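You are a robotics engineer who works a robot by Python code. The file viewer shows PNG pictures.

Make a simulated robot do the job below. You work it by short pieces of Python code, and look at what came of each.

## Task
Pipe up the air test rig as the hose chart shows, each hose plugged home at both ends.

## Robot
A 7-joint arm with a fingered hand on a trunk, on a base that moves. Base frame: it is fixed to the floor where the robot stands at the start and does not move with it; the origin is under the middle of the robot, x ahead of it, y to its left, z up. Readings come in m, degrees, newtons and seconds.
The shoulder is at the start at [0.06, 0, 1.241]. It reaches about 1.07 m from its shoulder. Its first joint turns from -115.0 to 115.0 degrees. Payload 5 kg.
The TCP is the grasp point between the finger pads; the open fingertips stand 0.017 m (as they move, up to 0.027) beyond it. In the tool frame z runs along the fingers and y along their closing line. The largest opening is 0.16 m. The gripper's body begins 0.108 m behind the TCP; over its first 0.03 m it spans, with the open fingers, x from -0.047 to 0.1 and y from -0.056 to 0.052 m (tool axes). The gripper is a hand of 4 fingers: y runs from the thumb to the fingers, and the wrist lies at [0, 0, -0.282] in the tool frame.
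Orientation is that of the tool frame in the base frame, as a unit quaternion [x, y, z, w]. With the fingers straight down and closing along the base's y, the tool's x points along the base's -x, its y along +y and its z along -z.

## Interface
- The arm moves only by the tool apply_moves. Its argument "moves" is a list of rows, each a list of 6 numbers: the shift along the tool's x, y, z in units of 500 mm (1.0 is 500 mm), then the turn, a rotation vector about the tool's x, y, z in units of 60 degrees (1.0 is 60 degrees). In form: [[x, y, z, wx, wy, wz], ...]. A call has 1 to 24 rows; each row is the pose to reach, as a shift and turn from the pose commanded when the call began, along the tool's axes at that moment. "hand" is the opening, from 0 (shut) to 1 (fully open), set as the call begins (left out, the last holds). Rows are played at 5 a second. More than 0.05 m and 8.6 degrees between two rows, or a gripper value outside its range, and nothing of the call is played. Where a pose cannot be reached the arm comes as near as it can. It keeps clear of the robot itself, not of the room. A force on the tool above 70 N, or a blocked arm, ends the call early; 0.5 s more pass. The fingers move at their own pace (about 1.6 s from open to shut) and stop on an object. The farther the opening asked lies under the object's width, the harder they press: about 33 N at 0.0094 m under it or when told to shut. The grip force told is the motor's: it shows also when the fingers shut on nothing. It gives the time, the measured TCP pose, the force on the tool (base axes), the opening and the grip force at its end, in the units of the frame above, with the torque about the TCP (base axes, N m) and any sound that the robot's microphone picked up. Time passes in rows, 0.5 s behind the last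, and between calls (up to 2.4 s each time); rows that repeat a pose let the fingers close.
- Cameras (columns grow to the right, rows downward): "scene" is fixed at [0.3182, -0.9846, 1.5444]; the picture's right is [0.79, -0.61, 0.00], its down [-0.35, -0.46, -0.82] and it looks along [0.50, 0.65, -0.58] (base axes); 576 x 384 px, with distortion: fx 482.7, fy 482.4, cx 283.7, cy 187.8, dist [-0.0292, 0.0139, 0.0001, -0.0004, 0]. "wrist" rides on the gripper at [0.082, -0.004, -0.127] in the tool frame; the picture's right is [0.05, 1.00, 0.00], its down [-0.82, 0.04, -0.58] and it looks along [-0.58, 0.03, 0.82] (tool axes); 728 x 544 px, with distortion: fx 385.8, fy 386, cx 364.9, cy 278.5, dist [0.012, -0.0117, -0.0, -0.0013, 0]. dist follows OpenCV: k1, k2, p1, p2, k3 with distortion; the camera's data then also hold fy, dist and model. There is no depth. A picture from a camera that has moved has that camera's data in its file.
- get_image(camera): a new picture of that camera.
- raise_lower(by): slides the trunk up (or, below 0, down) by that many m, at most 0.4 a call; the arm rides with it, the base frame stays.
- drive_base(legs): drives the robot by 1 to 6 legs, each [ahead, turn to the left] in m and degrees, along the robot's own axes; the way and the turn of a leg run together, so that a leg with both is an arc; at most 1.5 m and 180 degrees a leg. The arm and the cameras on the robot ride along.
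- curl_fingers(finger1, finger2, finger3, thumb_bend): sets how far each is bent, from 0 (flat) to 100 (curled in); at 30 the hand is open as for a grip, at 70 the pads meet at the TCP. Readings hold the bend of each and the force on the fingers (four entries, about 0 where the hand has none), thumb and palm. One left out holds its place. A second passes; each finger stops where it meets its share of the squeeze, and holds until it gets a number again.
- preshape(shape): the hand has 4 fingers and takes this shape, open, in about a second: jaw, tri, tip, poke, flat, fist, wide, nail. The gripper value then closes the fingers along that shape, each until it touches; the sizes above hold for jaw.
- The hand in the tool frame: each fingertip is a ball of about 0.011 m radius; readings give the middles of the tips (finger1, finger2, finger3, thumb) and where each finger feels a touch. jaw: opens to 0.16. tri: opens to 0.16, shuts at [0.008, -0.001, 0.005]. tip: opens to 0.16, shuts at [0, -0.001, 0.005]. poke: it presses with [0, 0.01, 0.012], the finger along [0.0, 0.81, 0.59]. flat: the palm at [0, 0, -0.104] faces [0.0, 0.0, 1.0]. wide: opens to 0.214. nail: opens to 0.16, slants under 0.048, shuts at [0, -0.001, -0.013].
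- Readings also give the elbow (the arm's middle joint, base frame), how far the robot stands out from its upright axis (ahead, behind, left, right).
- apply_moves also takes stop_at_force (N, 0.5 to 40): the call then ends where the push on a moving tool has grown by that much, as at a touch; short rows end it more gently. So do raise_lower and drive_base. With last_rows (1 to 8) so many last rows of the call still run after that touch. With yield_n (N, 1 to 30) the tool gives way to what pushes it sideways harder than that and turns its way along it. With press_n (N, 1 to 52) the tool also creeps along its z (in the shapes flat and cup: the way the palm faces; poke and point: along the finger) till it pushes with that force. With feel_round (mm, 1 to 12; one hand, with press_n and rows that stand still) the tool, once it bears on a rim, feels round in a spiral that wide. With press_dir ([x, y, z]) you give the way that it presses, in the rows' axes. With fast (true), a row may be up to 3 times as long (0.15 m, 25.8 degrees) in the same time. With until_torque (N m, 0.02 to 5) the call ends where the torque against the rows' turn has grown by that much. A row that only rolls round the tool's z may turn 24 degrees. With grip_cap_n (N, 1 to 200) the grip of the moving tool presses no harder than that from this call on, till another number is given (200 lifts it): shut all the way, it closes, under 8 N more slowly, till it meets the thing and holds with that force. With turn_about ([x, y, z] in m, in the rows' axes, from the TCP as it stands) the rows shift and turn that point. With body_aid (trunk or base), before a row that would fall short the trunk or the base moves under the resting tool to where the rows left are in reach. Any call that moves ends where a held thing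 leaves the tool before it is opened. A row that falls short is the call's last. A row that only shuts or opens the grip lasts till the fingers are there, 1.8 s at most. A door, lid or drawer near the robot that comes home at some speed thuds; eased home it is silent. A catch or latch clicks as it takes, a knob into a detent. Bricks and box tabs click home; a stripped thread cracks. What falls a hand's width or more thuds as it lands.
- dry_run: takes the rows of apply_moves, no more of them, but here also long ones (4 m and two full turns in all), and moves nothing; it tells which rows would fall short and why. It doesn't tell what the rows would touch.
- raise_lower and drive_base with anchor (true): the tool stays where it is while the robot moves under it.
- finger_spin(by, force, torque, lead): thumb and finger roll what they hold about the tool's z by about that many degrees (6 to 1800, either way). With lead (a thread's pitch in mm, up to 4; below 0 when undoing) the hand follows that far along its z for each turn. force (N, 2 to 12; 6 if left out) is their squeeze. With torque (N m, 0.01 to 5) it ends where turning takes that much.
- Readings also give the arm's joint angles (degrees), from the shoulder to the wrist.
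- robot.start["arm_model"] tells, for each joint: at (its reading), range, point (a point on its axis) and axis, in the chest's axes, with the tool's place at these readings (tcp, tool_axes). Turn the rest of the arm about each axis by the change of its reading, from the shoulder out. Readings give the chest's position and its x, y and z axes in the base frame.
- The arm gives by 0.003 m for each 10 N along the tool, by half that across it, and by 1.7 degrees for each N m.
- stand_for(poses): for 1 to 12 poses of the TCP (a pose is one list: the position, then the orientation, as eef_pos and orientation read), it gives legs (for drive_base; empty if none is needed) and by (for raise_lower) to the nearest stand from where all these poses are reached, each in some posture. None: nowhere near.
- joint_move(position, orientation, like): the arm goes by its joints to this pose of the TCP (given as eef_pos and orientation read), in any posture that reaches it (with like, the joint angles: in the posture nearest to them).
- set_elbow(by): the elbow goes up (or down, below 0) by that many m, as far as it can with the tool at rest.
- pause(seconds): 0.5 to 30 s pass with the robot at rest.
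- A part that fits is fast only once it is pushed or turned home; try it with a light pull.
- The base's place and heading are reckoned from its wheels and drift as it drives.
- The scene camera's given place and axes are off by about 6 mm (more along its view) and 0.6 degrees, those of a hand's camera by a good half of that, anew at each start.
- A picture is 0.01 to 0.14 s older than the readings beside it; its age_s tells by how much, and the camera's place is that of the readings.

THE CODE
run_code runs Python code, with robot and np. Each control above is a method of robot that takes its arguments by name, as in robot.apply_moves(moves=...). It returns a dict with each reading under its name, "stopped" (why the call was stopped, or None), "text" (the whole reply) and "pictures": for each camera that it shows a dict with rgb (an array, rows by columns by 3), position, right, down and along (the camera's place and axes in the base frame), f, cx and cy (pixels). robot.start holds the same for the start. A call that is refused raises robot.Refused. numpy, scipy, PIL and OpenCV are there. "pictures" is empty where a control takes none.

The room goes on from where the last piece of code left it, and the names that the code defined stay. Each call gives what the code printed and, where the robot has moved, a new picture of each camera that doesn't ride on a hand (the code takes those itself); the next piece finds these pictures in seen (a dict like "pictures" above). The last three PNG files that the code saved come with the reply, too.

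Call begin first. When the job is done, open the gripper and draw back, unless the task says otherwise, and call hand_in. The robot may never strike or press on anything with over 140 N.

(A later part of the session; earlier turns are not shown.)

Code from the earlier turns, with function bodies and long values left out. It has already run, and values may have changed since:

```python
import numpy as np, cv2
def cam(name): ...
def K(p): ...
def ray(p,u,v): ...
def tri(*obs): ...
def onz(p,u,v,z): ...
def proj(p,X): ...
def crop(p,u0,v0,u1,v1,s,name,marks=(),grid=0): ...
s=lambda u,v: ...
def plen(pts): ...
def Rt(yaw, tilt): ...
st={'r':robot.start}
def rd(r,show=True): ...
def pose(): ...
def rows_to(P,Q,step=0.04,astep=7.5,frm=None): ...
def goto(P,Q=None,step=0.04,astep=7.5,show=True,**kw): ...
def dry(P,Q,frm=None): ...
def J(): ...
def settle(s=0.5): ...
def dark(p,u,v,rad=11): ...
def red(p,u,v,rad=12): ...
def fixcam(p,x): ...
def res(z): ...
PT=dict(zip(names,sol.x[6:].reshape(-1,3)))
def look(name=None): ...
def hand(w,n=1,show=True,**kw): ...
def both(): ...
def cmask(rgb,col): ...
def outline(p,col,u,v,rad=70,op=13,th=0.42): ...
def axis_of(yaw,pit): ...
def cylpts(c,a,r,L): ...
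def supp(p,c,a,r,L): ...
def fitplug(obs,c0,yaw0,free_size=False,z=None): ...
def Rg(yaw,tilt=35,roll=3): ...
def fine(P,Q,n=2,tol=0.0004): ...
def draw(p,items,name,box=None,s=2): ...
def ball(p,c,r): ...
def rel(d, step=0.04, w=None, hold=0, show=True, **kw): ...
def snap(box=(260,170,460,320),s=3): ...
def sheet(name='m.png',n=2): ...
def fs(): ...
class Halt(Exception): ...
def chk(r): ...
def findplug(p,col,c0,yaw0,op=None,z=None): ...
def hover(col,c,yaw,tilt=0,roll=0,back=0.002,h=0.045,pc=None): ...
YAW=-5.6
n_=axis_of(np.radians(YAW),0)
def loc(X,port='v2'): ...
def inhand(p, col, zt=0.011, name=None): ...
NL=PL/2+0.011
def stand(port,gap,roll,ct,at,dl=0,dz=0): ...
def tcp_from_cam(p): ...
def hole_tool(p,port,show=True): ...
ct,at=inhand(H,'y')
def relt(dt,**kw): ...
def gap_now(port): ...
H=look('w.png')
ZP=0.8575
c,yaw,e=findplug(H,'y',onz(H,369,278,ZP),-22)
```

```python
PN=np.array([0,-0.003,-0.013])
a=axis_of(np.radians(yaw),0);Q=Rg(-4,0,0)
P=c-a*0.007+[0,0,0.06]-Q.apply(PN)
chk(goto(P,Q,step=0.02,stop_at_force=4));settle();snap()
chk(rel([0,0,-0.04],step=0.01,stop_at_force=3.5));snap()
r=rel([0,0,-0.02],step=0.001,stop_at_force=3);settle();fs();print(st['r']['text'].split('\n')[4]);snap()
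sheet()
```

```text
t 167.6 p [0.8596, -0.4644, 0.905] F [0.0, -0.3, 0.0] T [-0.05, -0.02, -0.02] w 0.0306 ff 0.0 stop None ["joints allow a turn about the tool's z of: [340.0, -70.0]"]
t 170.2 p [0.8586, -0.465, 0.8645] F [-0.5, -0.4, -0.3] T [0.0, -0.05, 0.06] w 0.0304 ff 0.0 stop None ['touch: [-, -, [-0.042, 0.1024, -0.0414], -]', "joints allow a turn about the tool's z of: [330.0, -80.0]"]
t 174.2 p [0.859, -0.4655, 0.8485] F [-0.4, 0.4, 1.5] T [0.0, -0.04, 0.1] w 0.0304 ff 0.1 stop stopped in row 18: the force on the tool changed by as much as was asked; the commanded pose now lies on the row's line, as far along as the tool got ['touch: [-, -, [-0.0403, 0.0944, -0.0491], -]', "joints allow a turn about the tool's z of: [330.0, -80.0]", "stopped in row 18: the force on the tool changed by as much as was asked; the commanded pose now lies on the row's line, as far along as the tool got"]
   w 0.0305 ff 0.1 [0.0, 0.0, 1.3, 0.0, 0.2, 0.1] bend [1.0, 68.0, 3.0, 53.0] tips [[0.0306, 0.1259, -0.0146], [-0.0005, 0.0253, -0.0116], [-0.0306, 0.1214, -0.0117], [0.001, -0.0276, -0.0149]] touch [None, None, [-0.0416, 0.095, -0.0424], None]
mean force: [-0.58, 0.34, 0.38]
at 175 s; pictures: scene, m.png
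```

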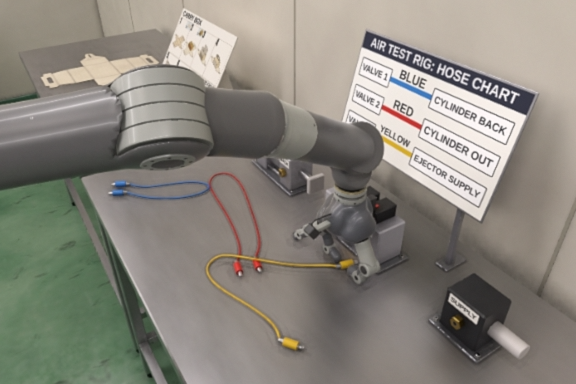

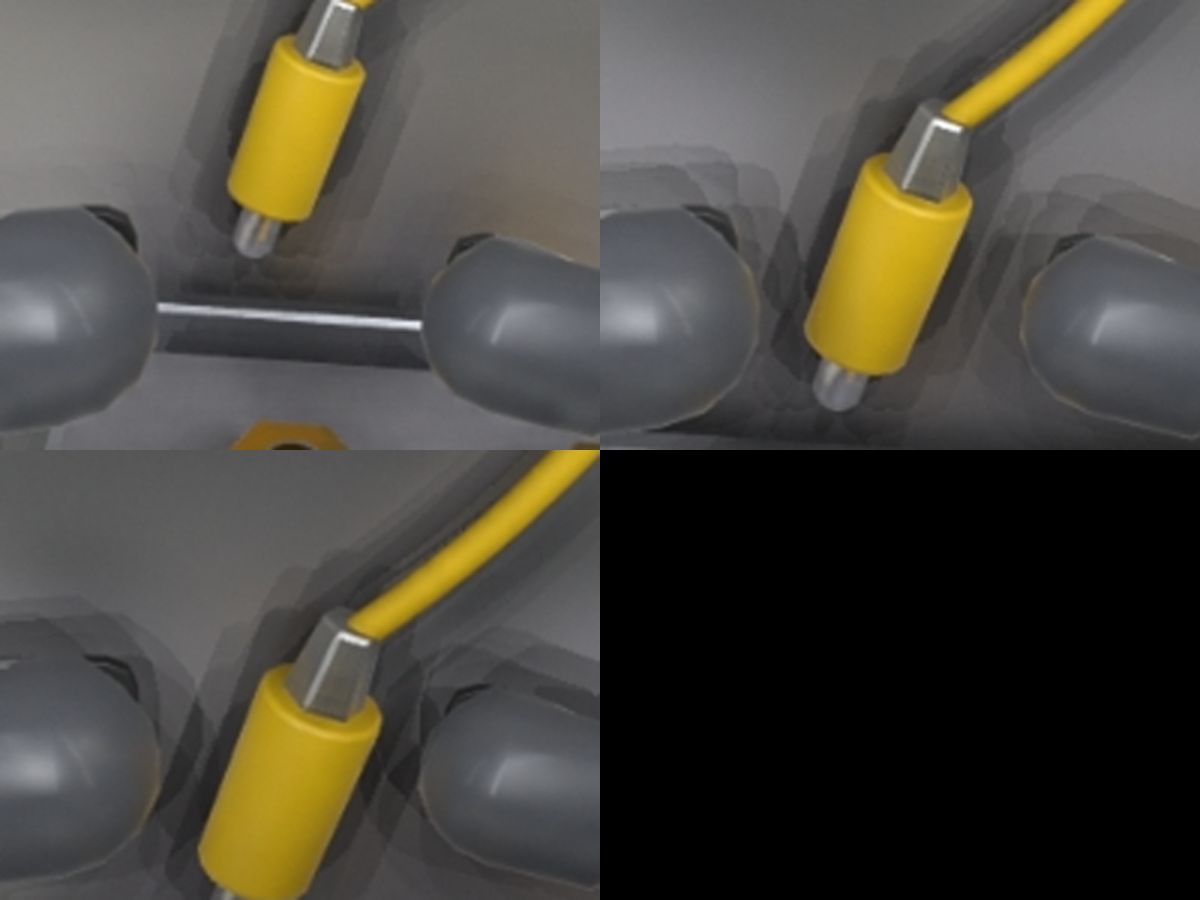

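```python
rel(-n_*0.002,step=0.002)
hand(0.013,n=3,grip_cap_n=5);fs();snap()
r=rel(-n_*0.06+[0,0,0.002],step=0.008);settle();fs();snap();sheet()
```

```text
t 175.4 p [0.859, -0.464, 0.8489] F [0.1, -0.1, 0.9] T [-0.01, 0.01, 0.01] w 0.0305 ff 0.0 stop None ['touch: [-, -, -, [-0.0005, -0.0282, -0.0011]]', "joints allow a turn about the tool's z of: [330.0, -80.0]"]
t 177.3 p [0.858, -0.4606, 0.8513] F [0.2, 2.1, 4.3] T [0.5, -0.04, -0.02] w 0.011 ff 1.7 stop None ['mean force: [0.07, 0.71, 1.7]', 'touch: [[0.0298, 0.1152, 0.0021], [0.0019, 0.006, -0.0098], [-0.0298, 0.1136, 0.0021], [-0.0021, -0.0085, -0.0096]]', "joints allow a turn about the tool's z of: [330.0, -80.0]"]
  tips [[0.0306, 0.1148, -0.0073], [0.0001, 0.0151, -0.0116], [-0.0299, 0.1146, -0.0057], [-0.0003, -0.0191, -0.0146]] bend [9.0, 73.0, 10.0, 57.0] ff [2.0, 1.5, 2.2, 0.1, 1.5, 0.0]
   w 0.011 ff 1.7 [2.0, 1.5, 2.2, 0.1, 1.5, 0.0] bend [9.0, 73.0, 10.0, 57.0] tips [[0.0306, 0.1148, -0.0073], [0.0001, 0.0151, -0.0116], [-0.0299, 0.1146, -0.0057], [-0.0003, -0.0191, -0.0146]] touch [[0.0298, 0.1152, 0.0021], [0.0019, 0.006, -0.0098], [-0.0298, 0.1136, 0.0021], [-0.0021, -0.0085, -0.0096]]
t 179.6 p [0.7971, -0.4582, 0.8519] F [-0.9, -0.6, 0.7] T [0.01, -0.01, 0.04] w 0.0119 ff 0.4 stop None ["joints allow a turn about the tool's z of: [340.0, -90.0]"]
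   w 0.0125 ff 0.5 [0.0, 0.0, 0.0, 0.1, 0.0, 0.1] bend [3.0, 72.0, 5.0, 58.0] tips [[0.0299, 0.123, -0.0134], [-0.0006, 0.0153, -0.0122], [-0.0303, 0.1212, -0.012], [-0.0003, -0.0191, -0.0146]] touch None
at 180 s; pictures: scene, m.png
```

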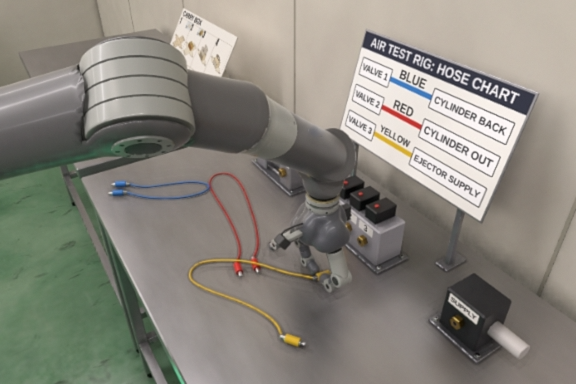

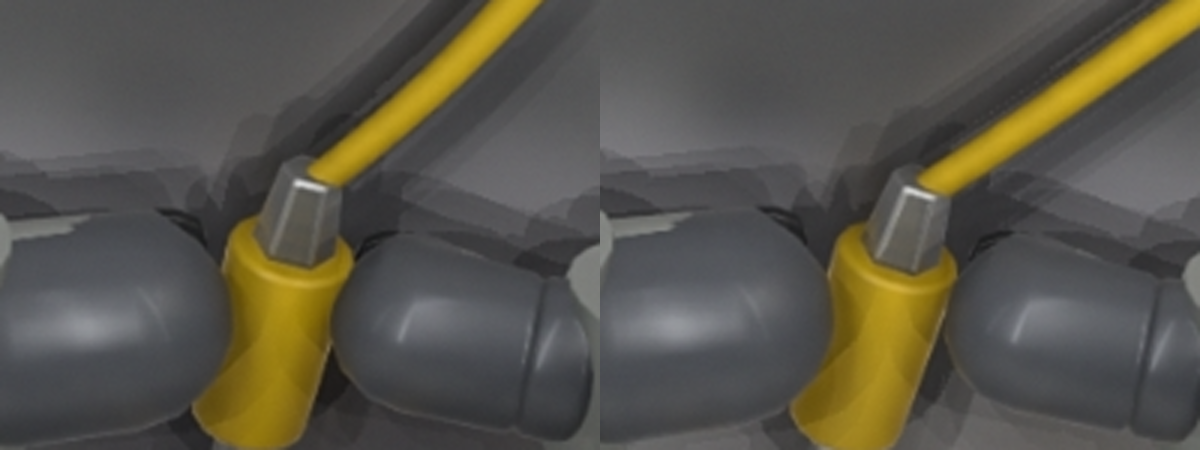

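```python
hand(0.03,show=False)
chk(rel([0,0,0.04],step=0.01));settle();H=look()
p,q=pose();c,yaw,e=findplug(H,'y',np.r_[p[:2]+n_[:2]*0.008,ZP],-20);print(c,yaw,e)
c,yaw,H=hover('y',c,yaw,roll=3,back=0.002,h=0.04,pc=PN)
chk(rel([0,0,-0.028],step=0.012,stop_at_force=4))
r=rel([0,0,-0.015],step=0.0015,stop_at_force=3);fs()
r=rd(robot.apply_moves(moves=[[0]*6]*5,press_n=3));fs();snap()
r=rd(robot.apply_moves(moves=[[0]*6]*8,press_n=3,hand=0,grip_cap_n=5));fs();snap()
sheet()
```

```text
t 182.6 p [0.7966, -0.4572, 0.8906] F [-0.1, -0.2, 0.0] T [-0.02, 0.0, 0.05] w 0.0292 ff 0.0 stop None ["joints allow a turn about the tool's z of: [350.0, -80.0]"]
[ 0.8079 -0.4636  0.8575] -23.77507012256714 0.9383245401876141
plug [ 0.807  -0.4635  0.8575] -24.0 rms 0.87
t 187.0 p [0.8076, -0.4606, 0.8585] F [0.2, -0.2, -0.4] T [-0.02, -0.04, 0.0] w 0.0292 ff 0.1 stop None ["joints allow a turn about the tool's z of: [320.0, -100.0]"]
t 189.1 p [0.8084, -0.4613, 0.8496] F [0.4, 0.1, 1.3] T [-0.05, 0.02, 0.02] w 0.0296 ff 0.0 stop stopped in row 8: the force on the tool changed by as much as was asked; the commanded pose now lies on the row's line, as far along as the tool got ['touch: [-, -, -, [-0.0003, -0.0281, -0.0026]]', "joints allow a turn about the tool's z of: [320.0, -100.0]", "stopped in row 8: the force on the tool changed by as much as was asked; the commanded pose now lies on the row's line, as far along as the tool got"]
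   w 0.0296 ff 0.0 [0.1, 0.0, 0.0, 0.0, 1.1, 0.0] bend [3.0, 68.0, 3.0, 53.0] tips [[0.0303, 0.1226, -0.0117], [-0.0004, 0.0254, -0.0119], [-0.0293, 0.1217, -0.0113], [-0.0001, -0.0274, -0.0142]] touch [None, None, None, [-0.0003, -0.0281, -0.0026]]
t 190.2 p [0.8079, -0.4609, 0.8497] F [-0.1, -0.5, 2.9] T [-0.07, 0.0, 0.02] w 0.0297 ff 0.1 stop None ['mean force: [-0.08, -0.01, 2.3]', 'touch: [-, -, -, [0.001, -0.0272, -0.0021]]', "joints allow a turn about the tool's z of: [320.0, -100.0]"]
   w 0.0297 ff 0.1 [0.0, 0.0, 0.0, 0.1, 3.0, 0.0] bend [3.0, 68.0, 3.0, 53.0] tips [[0.0303, 0.1226, -0.0117], [-0.0004, 0.0254, -0.0119], [-0.0293, 0.1217, -0.0113], [-0.0003, -0.0285, -0.0149]] touch [None, None, None, [0.001, -0.0272, -0.0021]]
t 193.8 p [0.8084, -0.4596, 0.851] F [1.3, 0.7, 2.7] T [0.34, -0.16, -0.08] w 0.0089 ff 5.2 stop None ['mean force: [0.61, 1.81, 3.75]', 'touch: [[0.0299, 0.1063, 0.0078], [-0.0007, 0.0043, -0.0089], [-0.0301, 0.107, 0.0078], [-0.0005, -0.01, -0.0114]]', "joints allow a turn about the tool's z of: [320.0, -100.0]"]
   w 0.0089 ff 5.2 [1.9, 3.6, 1.4, 0.0, 3.8, 0.0] bend [17.0, 73.0, 14.0, 57.0] tips [[0.0303, 0.1072, -0.0011], [-0.0001, 0.0134, -0.0122], [-0.0297, 0.1074, -0.0028], [-0.0001, -0.0195, -0.014]] touch [[0.0299, 0.1063, 0.0078], [-0.0007, 0.0043, -0.0089], [-0.0301, 0.107, 0.0078], [-0.0005, -0.01, -0.0114]]
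at 194 s; pictures: scene, m.png
```

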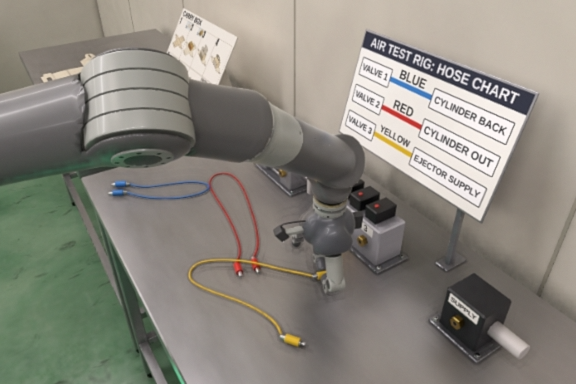

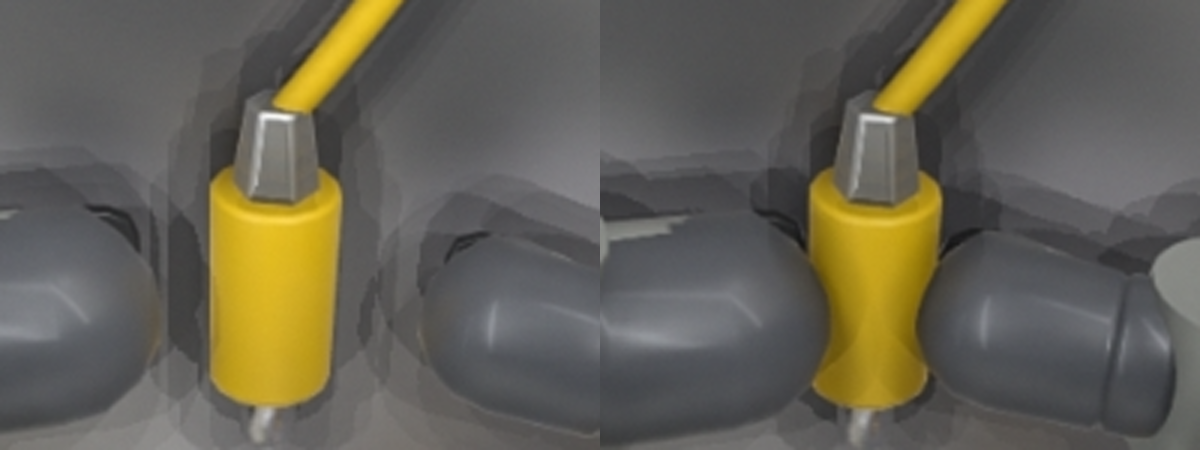

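```python
BOX=(240,170,480,350)
chk(rel([0,0,0.008],step=0.004,hold=1));settle();fs();snap(BOX)
hand(0.0,n=5,grip_cap_n=40,show=False);settle();fs();snap(BOX)
r=rd(robot.curl_fingers(finger1=0,finger3=0));settle();fs();snap(BOX)
settle(4);fs();snap(BOX)
sheet()
```

```text
t 194.6 p [0.8077, -0.4584, 0.8572] F [-0.1, -0.7, -0.1] T [0.01, -0.04, -0.02] w 0.0085 ff 4.8 stop None ['touch: [-, [0.0005, 0.005, -0.0094], -, [-0.0003, -0.0098, -0.0101]]', "joints allow a turn about the tool's z of: [320.0, -100.0]"]
   w 0.0084 ff 4.8 [0.1, 3.8, 0.0, 0.0, 3.9, 0.0] bend [22.0, 73.0, 16.0, 57.0] tips [[0.0298, 0.1008, 0.0012], [-0.0001, 0.0134, -0.0122], [-0.0308, 0.1063, -0.0002], [-0.0001, -0.0195, -0.014]] touch [None, [-0.0002, 0.0048, -0.0096], None, [-0.0009, -0.0103, -0.0096]]
   w 0.0058 ff 33.3 [1.2, 26.6, 0.0, 0.0, 26.8, 0.0] bend [25.0, 74.0, 17.0, 58.0] tips [[0.0297, 0.097, 0.0022], [0.0, 0.0121, -0.0125], [-0.0302, 0.1054, 0.0], [0.0002, -0.0169, -0.015]] touch [[0.0302, 0.0969, 0.0132], [0.0001, 0.0049, -0.0093], None, [-0.0003, -0.0089, -0.0114]]
t 197.6 p [0.808, -0.4595, 0.8563] F [-0.6, 0.0, 0.1] T [-0.02, 0.0, 0.01] w 0.1285 ff 27.4 stop None ['mean force: [0.11, 0.02, -0.01]', 'touch: [-, [-0.0001, 0.0051, -0.0099], -, [-0.0006, -0.009, -0.0109]]']
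   w 0.1294 ff 26.6 [0.0, 26.3, 0.1, 0.0, 26.7, 0.1] bend [1.0, 74.0, 8.0, 58.0] tips [[0.0306, 0.1245, -0.0141], [0.0, 0.0121, -0.0125], [-0.0301, 0.1156, -0.0081], [0.0002, -0.0169, -0.015]] touch [None, [-0.0002, 0.0056, -0.0098], None, [0.0002, -0.0092, -0.0105]]
   w 0.1297 ff 27.0 [0.0, 26.3, 0.0, 0.0, 26.8, 0.1] bend [1.0, 74.0, 8.0, 58.0] tips [[0.0306, 0.1245, -0.0141], [0.0, 0.0121, -0.0125], [-0.0301, 0.1156, -0.0081], [0.0002, -0.0169, -0.015]] touch [None, [-0.0001, 0.0046, -0.0098], None, [-0.0001, -0.0098, -0.0106]]
at 202 s; pictures: scene, m.png
```

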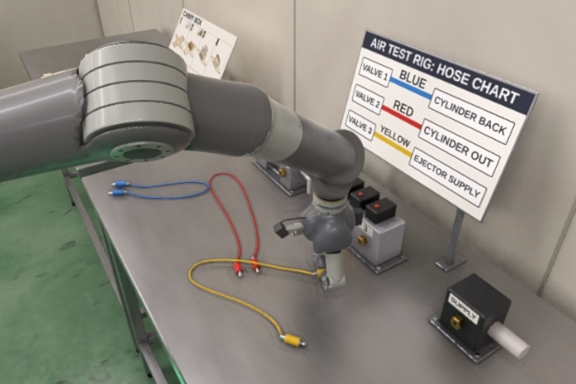

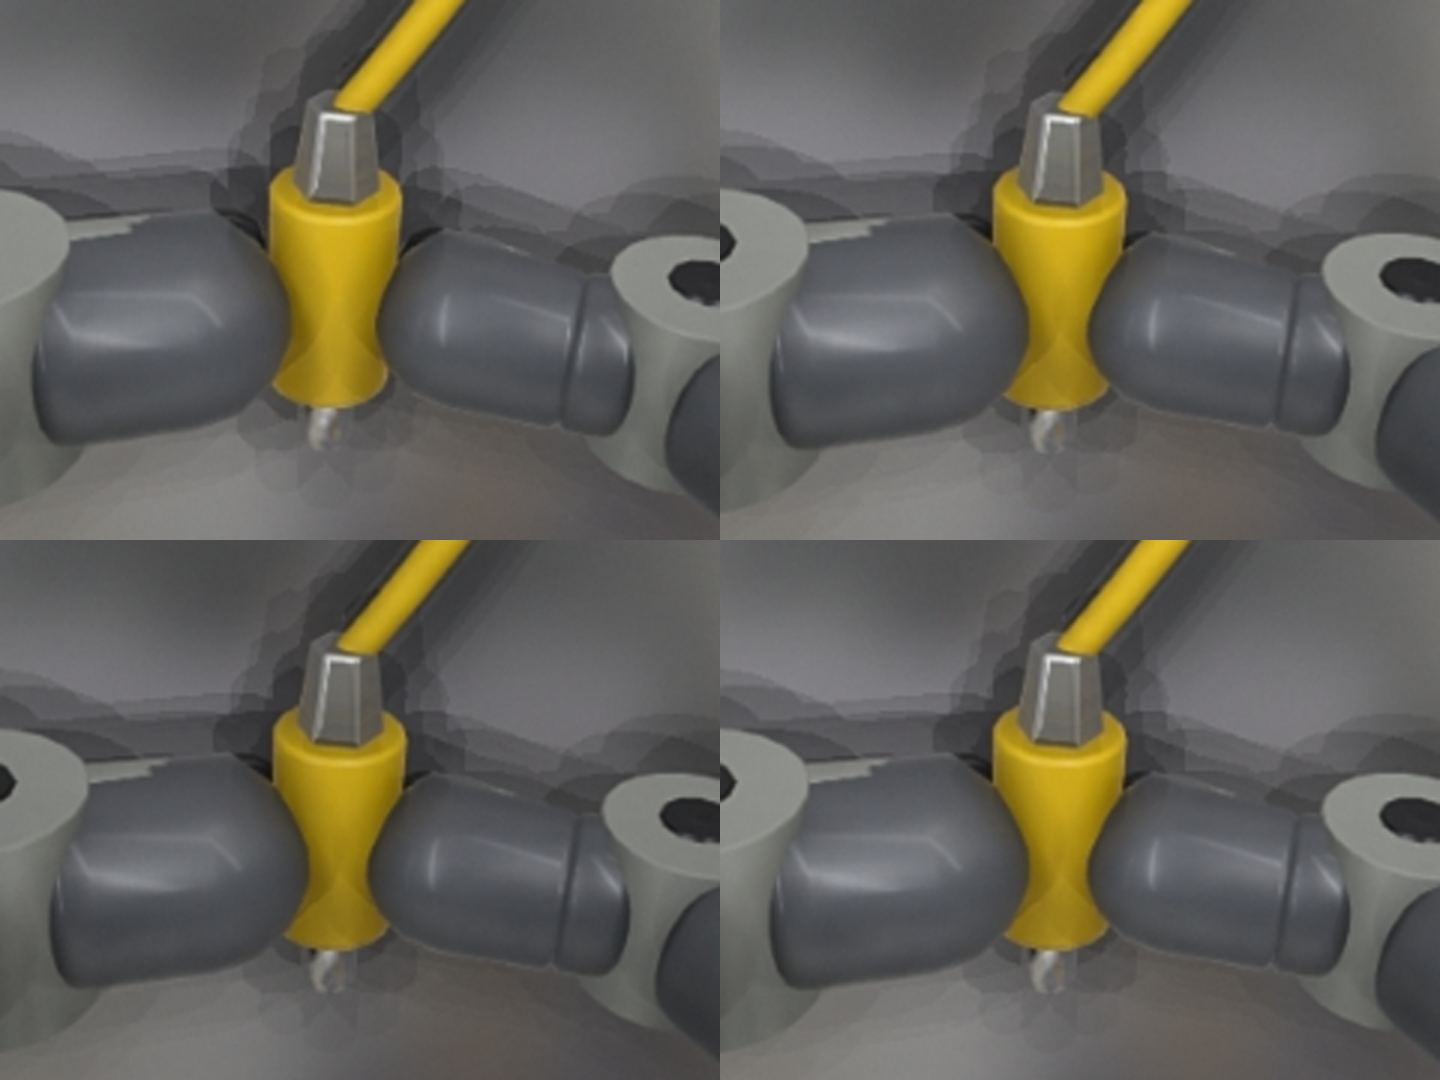

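```python
r=rel([0,0,-0.012],step=0.0015,stop_at_force=2.5);fs()
hand(0.022);settle();snap(BOX)
r=rd(robot.apply_moves(moves=[[0]*6]*6,press_n=7));fs();snap(BOX)
r=rd(robot.apply_moves(moves=[[0]*6]*8,press_n=7,hand=0,grip_cap_n=5));fs();snap(BOX)
zg=pose()[0][2]
chk(rel([0,0,0.013],step=0.004,hold=1));settle();fs()
hand(0.0,n=5,grip_cap_n=40,show=False);settle();fs()
r=rd(robot.curl_fingers(finger1=0,finger3=0));r=rd(robot.curl_fingers(finger1=0,finger3=0));settle();fs();H=snap(BOX)
sheet()
```

```text
t 204.2 p [0.8076, -0.46, 0.8498] F [-0.1, -0.7, 1.8] T [0.0, 0.03, 0.03] w 0.1297 ff 27.6 stop stopped in row 8: the force on the tool changed by as much as was asked; the commanded pose now lies on the row's line, as far along as the tool got ['touch: [-, [0.0, 0.0052, -0.0107], -, [0.0003, -0.0091, -0.0116]]', "joints allow a turn about the tool's z of: [320.0, -100.0]", "stopped in row 8: the force on the tool changed by as much as was asked; the commanded pose now lies on the row's line, as far along as the tool got"]
   w 0.1297 ff 27.6 [0.0, 27.6, 0.0, 0.1, 27.8, 0.1] bend [1.0, 74.0, 8.0, 58.0] tips [[0.0306, 0.1245, -0.0141], [0.0, 0.0121, -0.0125], [-0.0301, 0.1156, -0.0081], [0.0002, -0.0169, -0.015]] touch [None, [0.0, 0.0052, -0.0107], None, [0.0003, -0.0091, -0.0116]]
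t 205.7 p [0.8076, -0.4598, 0.8501] F [0.4, 0.4, 1.0] T [-0.05, 0.03, -0.03] w 0.0248 ff 0.0 stop None ['mean force: [-0.03, 0.24, 1.7]', 'touch: [-, -, -, [-0.0002, -0.0273, -0.0013]]', "joints allow a turn about the tool's z of: [320.0, -100.0]"]
  tips [[0.0306, 0.1245, -0.0141], [0.0004, 0.0223, -0.011], [-0.0297, 0.124, -0.0157], [-0.0002, -0.0269, -0.0142]] bend [1.0, 70.0, 2.0, 52.0] ff [0.1, 0.0, 0.1, 0.1, 1.8, 0.0]
t 207.6 p [0.8081, -0.4611, 0.8482] F [-1.7, -2.3, 4.8] T [-0.16, 0.07, -0.01] w 0.0239 ff 0.0 stop None ['mean force: [-1.32, -1.35, 5.66]', 'touch: [-, -, -, [0.0003, -0.027, -0.0027]]', "joints allow a turn about the tool's z of: [320.0, -100.0]"]
   w 0.0239 ff 0.0 [0.0, 0.0, 0.0, 0.0, 5.4, 0.0] bend [1.0, 70.0, 2.0, 54.0] tips [[0.0306, 0.1245, -0.0141], [0.0004, 0.0223, -0.011], [-0.0295, 0.1253, -0.0152], [0.0, -0.0252, -0.0142]] touch [None, None, None, [0.0003, -0.027, -0.0027]]
t 210.6 p [0.8095, -0.4587, 0.8498] F [0.4, 1.8, 6.6] T [0.43, -0.17, -0.02] w 0.0098 ff 5.4 stop None ['mean force: [0.73, 1.4, 7.66]', 'touch: [[0.0299, 0.1076, 0.007], [0.0004, 0.005, -0.0099], [-0.0298, 0.1073, 0.0074], [-0.0002, -0.013, -0.008]]', "joints allow a turn about the tool's z of: [320.0, -100.0]"]
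   w 0.0098 ff 5.4 [2.4, 3.8, 2.7, 0.0, 6.4, 0.0] bend [16.0, 73.0, 16.0, 57.0] tips [[0.03, 0.1075, -0.0018], [-0.0001, 0.0132, -0.0123], [-0.0305, 0.1076, -0.0021], [-0.0004, -0.0193, -0.0148]] touch [[0.0299, 0.1076, 0.007], [0.0004, 0.005, -0.0099], [-0.0298, 0.1073, 0.0074], [-0.0002, -0.013, -0.008]]
t 211.7 p [0.8071, -0.4599, 0.8592] F [0.4, 0.5, -0.8] T [-0.01, 0.01, 0.0] w 0.0093 ff 5.2 stop None ['touch: [-, [0.0001, 0.0047, -0.0102], -, [0.0, -0.009, -0.0104]]', "joints allow a turn about the tool's z of: [320.0, -100.0]"]
   w 0.0093 ff 5.4 [0.0, 3.4, 0.0, 0.0, 3.7, 0.0] bend [22.0, 73.0, 22.0, 57.0] tips [[0.0294, 0.1001, 0.0019], [-0.0001, 0.0132, -0.0123], [-0.03, 0.1002, 0.0025], [-0.0007, -0.0197, -0.0146]] touch [None, [-0.0009, 0.0052, -0.0099], None, [-0.0007, -0.0088, -0.0114]]
   w 0.0055 ff 33.3 [0.4, 26.4, 0.3, 0.1, 26.3, 0.0] bend [26.0, 74.0, 26.0, 88.0] tips [[0.0308, 0.0962, 0.0043], [-0.001, 0.0124, -0.0121], [-0.03, 0.0949, 0.004], [0.0003, -0.0164, -0.015]] touch [[0.0299, 0.0958, 0.014], [0.0001, 0.0052, -0.0101], [-0.0301, 0.0948, 0.0134], [0.0, -0.0092, -0.0122]]
t 214.9 p [0.8073, -0.4598, 0.8589] F [0.5, 0.0, -0.6] T [0.01, 0.03, 0.0] w 0.1307 ff 26.5 stop None ['mean force: [-0.23, 0.04, -0.12]', 'touch: [-, [0.0005, 0.0049, -0.0101], -, [-0.0001, -0.0089, -0.0117]]']
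t 215.8 p [0.8073, -0.4598, 0.8589] F [-0.8, 0.4, -0.4] T [-0.02, 0.01, 0.01] w 0.1308 ff 26.7 stop None ['mean force: [0.32, 0.18, -0.21]', 'touch: [-, [0.0, 0.005, -0.0097], -, [0.0002, -0.0093, -0.012]]']
   w 0.1308 ff 26.2 [0.1, 26.3, 0.0, 0.0, 26.2, 0.0] bend [1.0, 74.0, 1.0, 88.0] tips [[0.0307, 0.1251, -0.0156], [-0.001, 0.0124, -0.0121], [-0.0306, 0.1232, -0.0132], [0.0003, -0.0164, -0.015]] touch [None, [-0.0003, 0.0054, -0.0099], None, [-0.0001, -0.0089, -0.0113]]
at 216 s; pictures: scene, m.png
```

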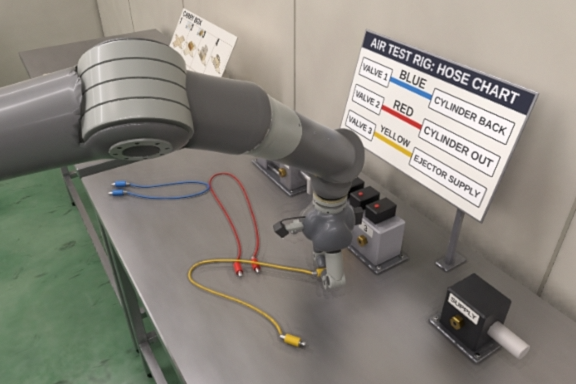

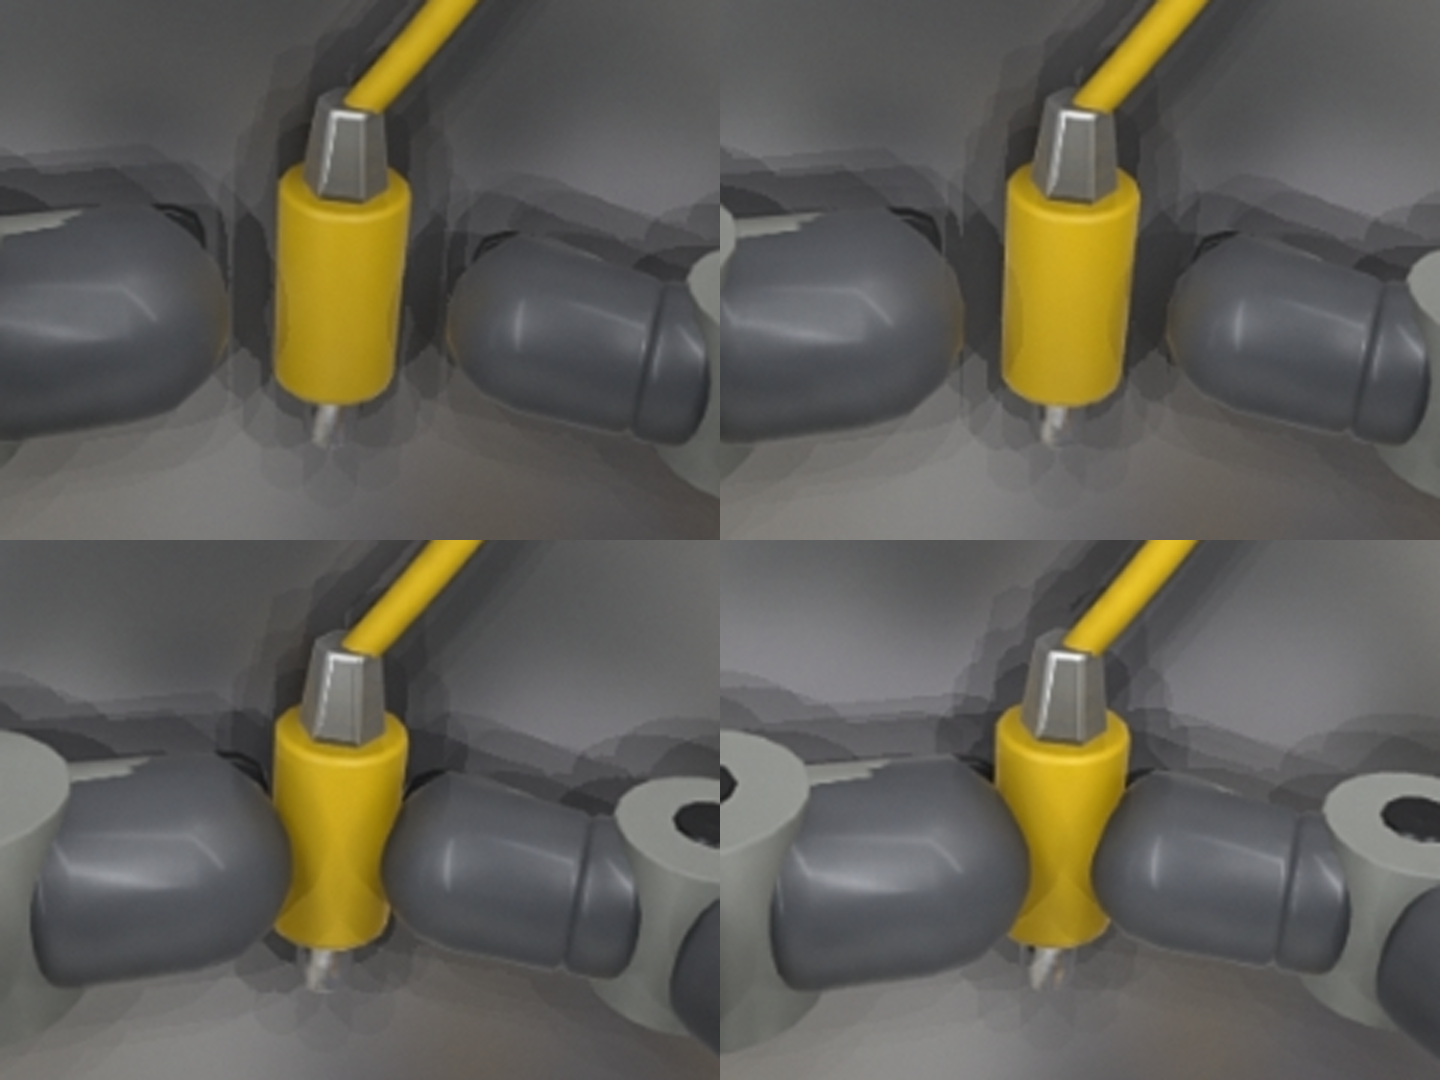

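```python
chk(rel([0,0,0.025],step=0.01))
chk(goto([0.76,-0.64,0.885],Rg(-45,0,3),step=0.015,astep=4));fs()
chk(goto([0.76,-0.64,0.858],step=0.01))
r=rel([0,0,-0.012],step=0.0015,stop_at_force=2.5)
hand(0.028,show=False);chk(rel([0,0,0.08],step=0.02));J()
chk(goto([0.62,-0.2,1.05],Rg(-6,0,0)));J()
```

```text
t 217.4 p [0.8084, -0.4599, 0.8834] F [-0.1, -0.6, 0.3] T [0.02, 0.02, 0.0] w 0.1309 ff 26.4 stop None ['touch: [-, [-0.0003, 0.005, -0.0103], -, [0.0002, -0.0087, -0.0117]]', "joints allow a turn about the tool's z of: [330.0, -100.0]"]
t 220.4 p [0.7582, -0.6407, 0.8843] F [-0.2, 0.5, -1.1] T [-0.03, -0.02, 0.0] w 0.1308 ff 26.1 stop None ['touch: [-, [-0.0001, 0.0056, -0.0101], -, [-0.0004, -0.0095, -0.0124]]', "joints allow a turn about the tool's z of: [320.0, -100.0]"]
   w 0.1308 ff 26.1 [0.1, 26.2, 0.1, 0.1, 26.2, 0.0] bend [1.0, 74.0, 1.0, 88.0] tips [[0.0307, 0.1251, -0.0156], [-0.001, 0.0124, -0.0121], [-0.0306, 0.1232, -0.0132], [0.0003, -0.0164, -0.015]] touch [None, [-0.0001, 0.0056, -0.0101], None, [-0.0004, -0.0095, -0.0124]]
t 221.4 p [0.7605, -0.6392, 0.858] F [0.0, -0.2, -0.9] T [0.01, 0.0, 0.02] w 0.1308 ff 26.1 stop None ['touch: [-, [-0.0007, 0.004, -0.0098], -, [-0.0004, -0.009, -0.0121]]', "joints allow a turn about the tool's z of: [310.0, -100.0]"]
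t 223.8 p [0.7634, -0.6399, 0.8495] F [0.6, 0.3, 0.8] T [0.0, -0.01, 0.0] w 0.1308 ff 26.2 stop stopped in row 8: the force on the tool changed by as much as was asked; the commanded pose now lies on the row's line, as far along as the tool got ['touch: [-, [-0.0001, 0.005, -0.0099], -, [0.0001, -0.0088, -0.0124]]', "joints allow a turn about the tool's z of: [310.0, -100.0]", "stopped in row 8: the force on the tool changed by as much as was asked; the commanded pose now lies on the row's line, as far along as the tool got"]
t 226.6 p [0.7617, -0.6368, 0.9293] F [1.2, -0.5, 0.3] T [0.03, 0.0, 0.0] w 0.0296 ff 0.0 stop None ["joints allow a turn about the tool's z of: [320.0, -100.0]"]
J [55.9, 64.0, 45.5, 76.0, -63.9, 67.7, -70.3] elbow [0.4012, -0.5838, 1.3877] base [0.1315, -0.2923, -2.7] chest [0.1334, -0.2867, 1.2422] out [0.77, 0.302, 0.345, 0.397]
t 229.4 p [0.6191, -0.2023, 1.0485] F [0.6, -0.4, 0.5] T [0.01, 0.01, -0.02] w 0.0296 ff 0.0 stop None ["joints allow a turn about the tool's z of: [250.0, -120.0]"]
J [43.5, 36.9, 70.4, 122.6, -62.1, 62.1, -49.8] elbow [0.3868, -0.4379, 1.546] base [0.1315, -0.2923, -2.7] chest [0.1334, -0.2864, 1.2423] out [0.547, 0.302, 0.345, 0.345]
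at 229 s; pictures: scene
```

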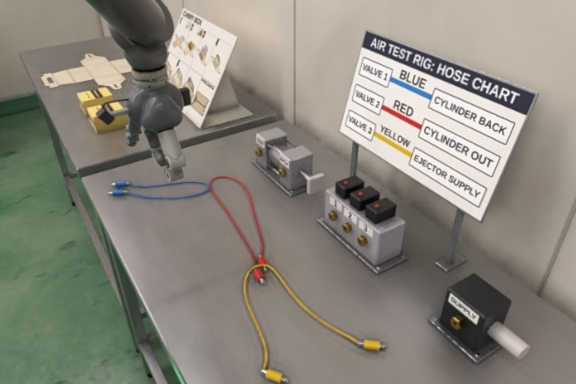

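```python
chk(goto([0.63,-0.45,1.0],Rg(-6,-10,0)));settle()
H=look();draw(H,[],'h.png')
S=cam('scene');print(onz(S,275,376,ZP),onz(S,372,345,ZP),onz(S,259,274,ZP))
```

```text
t 231.2 p [0.6282, -0.4529, 1.0014] F [0.1, 0.5, 0.4] T [-0.01, -0.03, 0.01] w 0.0293 ff 0.2 stop None ["joints allow a turn about the tool's z of: [360.0, -80.0]"]
[ 0.5824 -0.6176  0.8575] [ 0.7475 -0.6705  0.8575] [ 0.6919 -0.4177  0.8575]
at 232 s; pictures: scene, h.png
```

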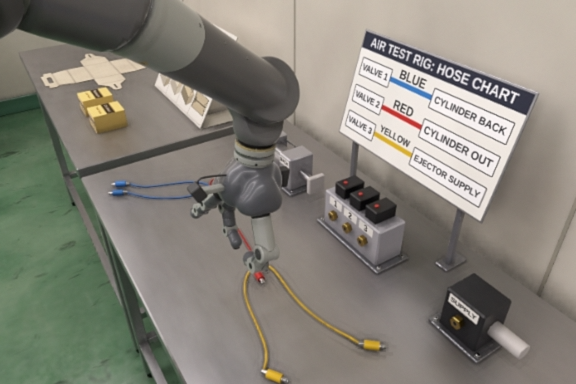

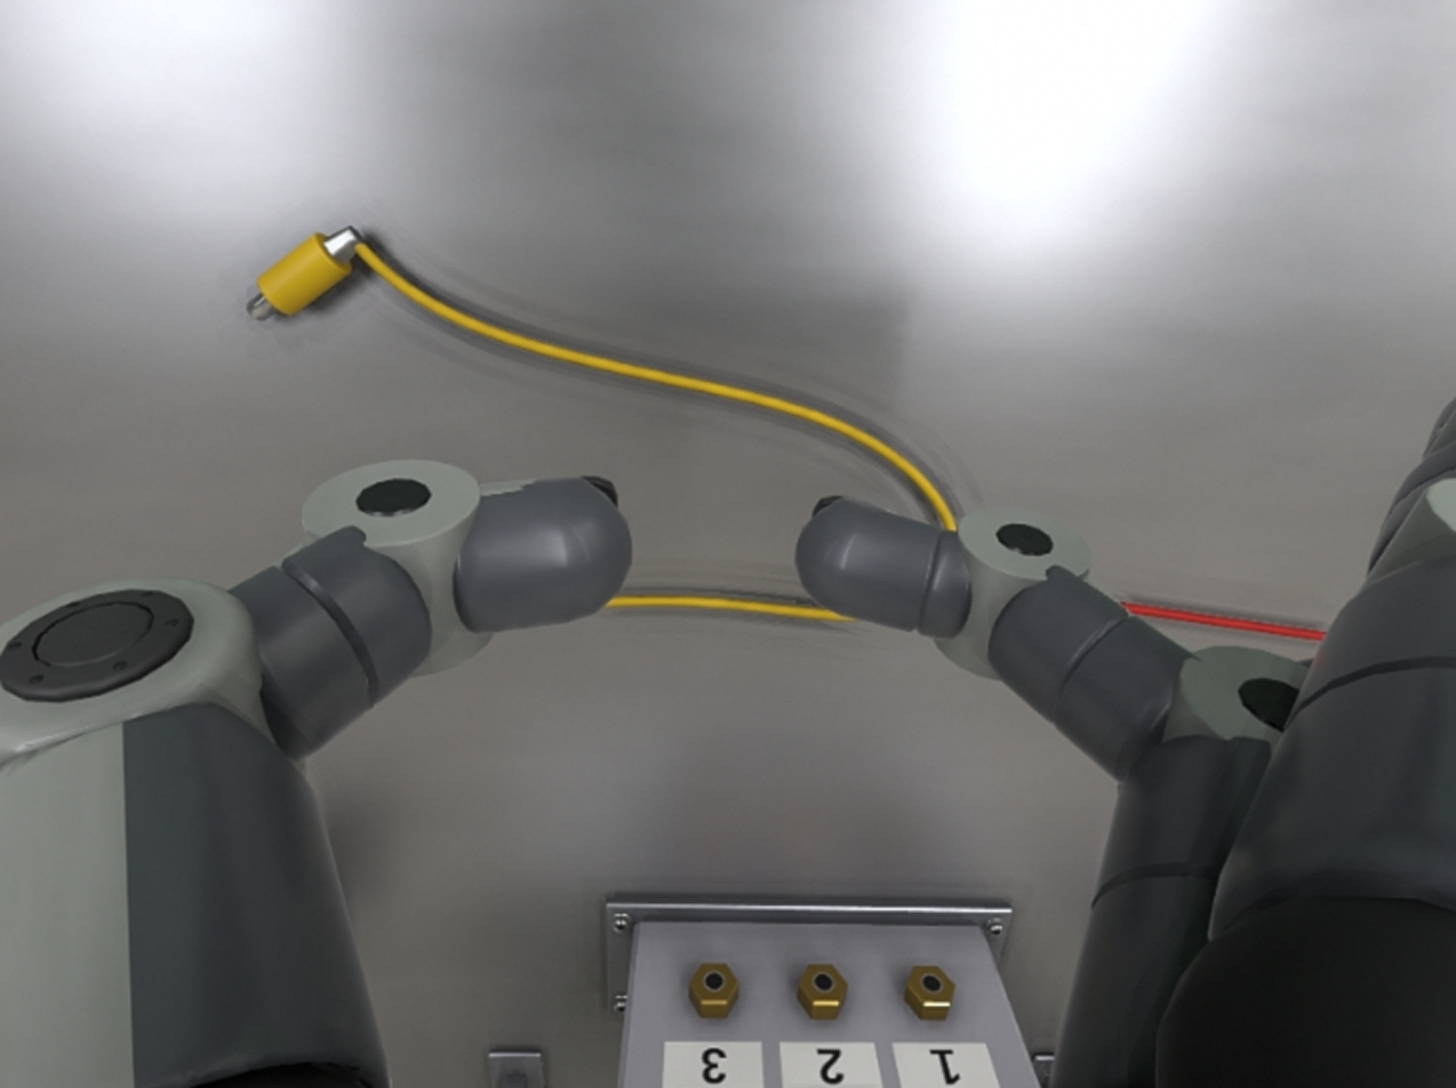

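```python
chk(goto([0.73,-0.40,0.95],Rg(-6,0,0)));settle()
H=look();draw(H,[],'h.png')
```

```text
t 232.9 p [0.7312, -0.3962, 0.9459] F [0.5, -0.4, 1.0] T [0.02, 0.01, 0.0] w 0.0293 ff 0.1 stop None ["joints allow a turn about the tool's z of: [360.0, -100.0]"]
at 233 s; pictures: scene, h.png
```

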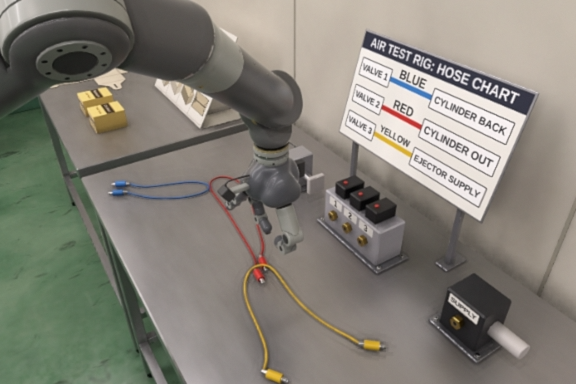

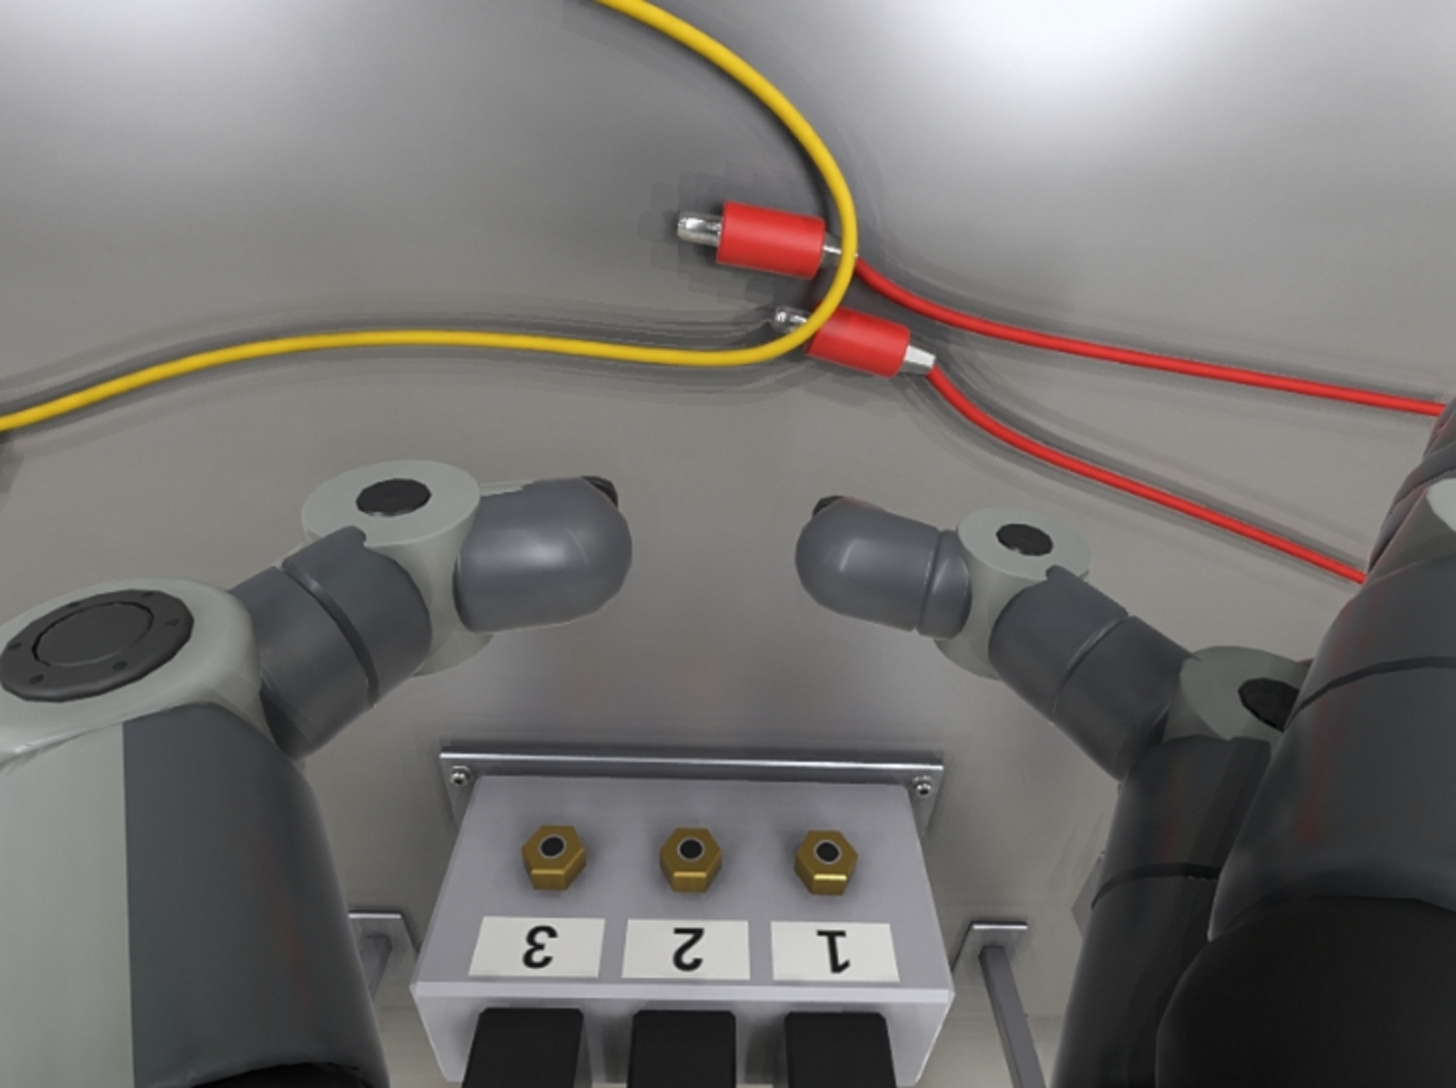

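```python
chk(goto([0.76,-0.42,0.96],Rg(-6,15,0)));settle();Ha=look()
rd(robot.drive_base(legs=[[0.025,0]]));settle();J();Hb=look()
for Hx in(Ha,Hb):
    for n in('v1','v2','v3'):
        uv=proj(Hx,PT[n])[0];print(n,uv.round(1),(np.array(dark(Hx,*uv)[0])-uv).round(1),end=' | ')
    print()
draw(Hb,[],'h.png',s=1)
for n,ro in[('v3',33),('sup',-10),('sup',0),('out',0)]:
    Q=Rg(YAW,0,ro);print(n,ro);dry(PT[n]-n_*0.012-Q.apply([0,-0.002,-0.008]),Q)
```

```text
t 234.4 p [0.7602, -0.4221, 0.9591] F [0.0, 0.6, -0.4] T [-0.04, -0.04, 0.0] w 0.0293 ff 0.0 stop None ["joints allow a turn about the tool's z of: [340.0, -110.0]"]
t 235.9 p [0.7859, -0.4233, 0.958] F [0.8, 0.3, 0.3] T [0.01, 0.05, -0.01] w 0.0293 ff 0.0 stop None []
J [53.7, 51.3, 54.5, 110.4, -81.0, 44.3, -57.7] elbow [0.4171, -0.5385, 1.4674] base [0.1554, -0.2903, -2.7] chest [0.1566, -0.2895, 1.2433] out [0.679, 0.302, 0.345, 0.345]
v1 [443.7 328.9] [-0.8 -0.4] | v2 [377.9 326.8] [-0.7 -0.4] | v3 [311.4 324.7] [-0.6 -0.5] | 
v1 [447.8 311.4] [ 1.  -6.1] | v2 [377.5 308.9] [ 1.5 -1.6] | v3 [306.1 306.4] [ 1.6 -1.6] | 
v3 33
every row is in reach
fingertips at the last pose, as now bent (base frame): [[0.863, -0.362, 0.976], [0.885, -0.446, 0.919], [0.923, -0.368, 0.976], [0.881, -0.491, 0.893]]
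sup -10
every row is in reach
fingertips at the last pose, as now bent (base frame): [[0.846, -0.587, 0.885], [0.866, -0.689, 0.899], [0.905, -0.593, 0.885], [0.861, -0.74, 0.91]]
sup 0
every row is in reach
fingertips at the last pose, as now bent (base frame): [[0.846, -0.587, 0.907], [0.866, -0.689, 0.904], [0.905, -0.593, 0.907], [0.861, -0.741, 0.906]]
out 0
every row is in reach
fingertips at the last pose, as now bent (base frame): [[0.907, 0.092, 0.908], [0.927, -0.01, 0.905], [0.967, 0.087, 0.908], [0.922, -0.062, 0.907]]
at 236 s; pictures: scene, h.png
```

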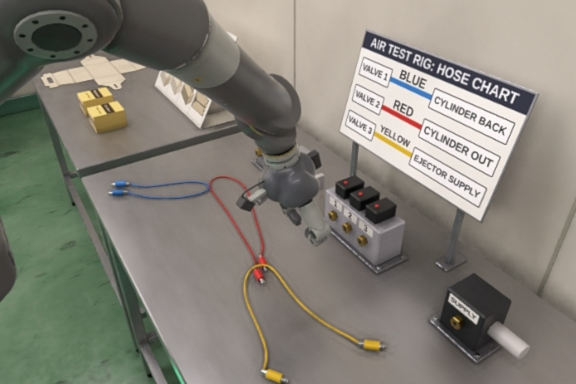

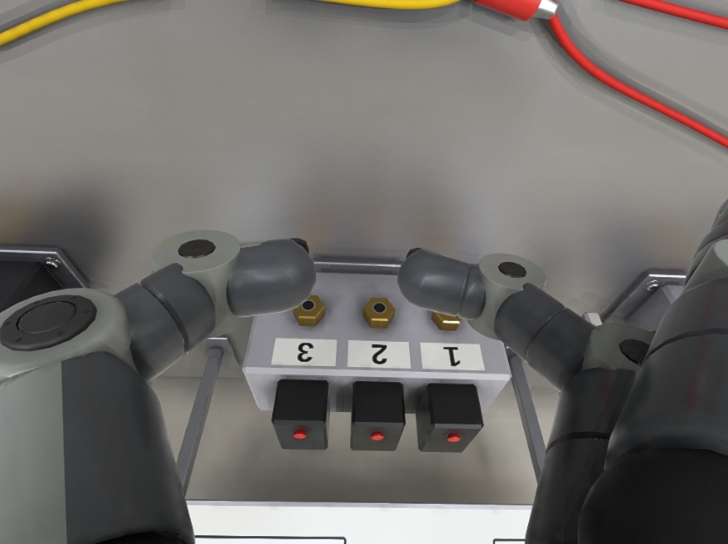

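```python
def grasp(col,c,yaw,back=0.003,roll=0.5,opening=0.026):
    hand(opening,show=False)
    c,yaw,H=hover(col,c,yaw,roll=roll,back=back,h=0.045,pc=PN)
    c2,yaw2,e=findplug(H,col,c,yaw)
    p1,q1=H['tcp'];p2,q2=tcp_from_cam(H);a=axis_of(np.radians(yaw2),0)
    d=(c2-a*back)-(p2+q2.apply(PN));d[2]=0
    print('corr',d,'yaw',round(yaw2-yaw,1),'rms',round(e,2))
    if np.linalg.norm(d)>0.006:raise Halt('plug not where expected')
    chk(rel(d+[0,0,-0.032],step=0.012,stop_at_force=4,show=False))
    r=rel([0,0,-0.016],step=0.0015,stop_at_force=3,show=False)
    r=rd(robot.apply_moves(moves=[[0]*6]*5,press_n=4));snap(BOX)
    if r['eef_pos'][2]>0.8525:raise Halt('stands too high')
    r=rd(robot.apply_moves(moves=[[0]*6]*6,press_n=6,hand=0,grip_cap_n=6),False);fs()
    chk(rel([0,0,0.018],step=0.005,hold=1,show=False))
    hand(0.0,n=5,grip_cap_n=40,show=False)
    rd(robot.curl_fingers(finger1=0,finger3=0),False);rd(robot.curl_fingers(finger1=0,finger3=0),False);settle();fs()
    H=snap(BOX);sheet()
    if min(st['r']['finger forces'][1],st['r']['finger forces'][4])<15:raise Halt('weak grip')
    return H
chk(goto([0.60,-0.58,0.95],Rg(-45,0,0)));settle();H=look()
c,yaw,e=findplug(H,'y',[0.586,-0.60,ZP],-55);print(c,yaw,e)
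H=grasp('y',c,yaw);J()
```

```text
t 238.3 p [0.5994, -0.5793, 0.9517] F [0.0, -0.1, 0.6] T [-0.05, 0.01, -0.01] w 0.0293 ff 0.0 stop None ["joints allow a turn about the tool's z of: [360.0, -120.0]"]
[ 0.5923 -0.5877  0.8575] -61.44541276862844 0.6823203295793899
plug [ 0.5934 -0.59    0.8575] -61.5 rms 1.05
corr [-0.0001  0.001   0.    ] yaw -0.0 rms 1.1
t 246.9 p [0.5924, -0.5871, 0.8491] F [-0.6, 1.0, 2.8] T [-0.05, 0.06, -0.02] w 0.0261 ff 0.1 stop None ['mean force: [-0.78, 0.26, 3.17]', 'touch: [-, -, -, [-0.0003, -0.0246, -0.0019]]', "joints allow a turn about the tool's z of: [310.0, -140.0]"]
   w 0.0105 ff 5.7 [3.0, 4.0, 2.9, 0.1, 4.9, 0.1] bend [9.0, 73.0, 10.0, 57.0] tips [[0.0301, 0.1169, -0.0077], [0.0, 0.014, -0.0111], [-0.0304, 0.1162, -0.0075], [-0.0004, -0.0203, -0.015]] touch [[0.0303, 0.1152, 0.001], [-0.0001, 0.0058, -0.0109], [-0.0301, 0.1148, 0.0017], [0.0003, -0.011, -0.0101]]
   w 0.131 ff 27.0 [0.0, 26.8, 0.0, 0.0, 27.8, 0.0] bend [0.0, 74.0, 0.0, 87.0] tips [[0.0298, 0.1257, -0.0159], [-0.0009, 0.0127, -0.012], [-0.0295, 0.1264, -0.0157], [0.0002, -0.0168, -0.015]] touch [None, [0.0003, 0.0061, -0.0108], None, [0.0, -0.0077, -0.0122]]
J [69.6, 53.2, 40.4, 114.9, -72.3, 41.6, -28.7] elbow [0.3389, -0.5972, 1.4516] base [0.1554, -0.2903, -2.7] chest [0.1571, -0.2892, 1.244] out [0.593, 0.302, 0.345, 0.378]
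at 254 s; pictures: scene, m.png
```

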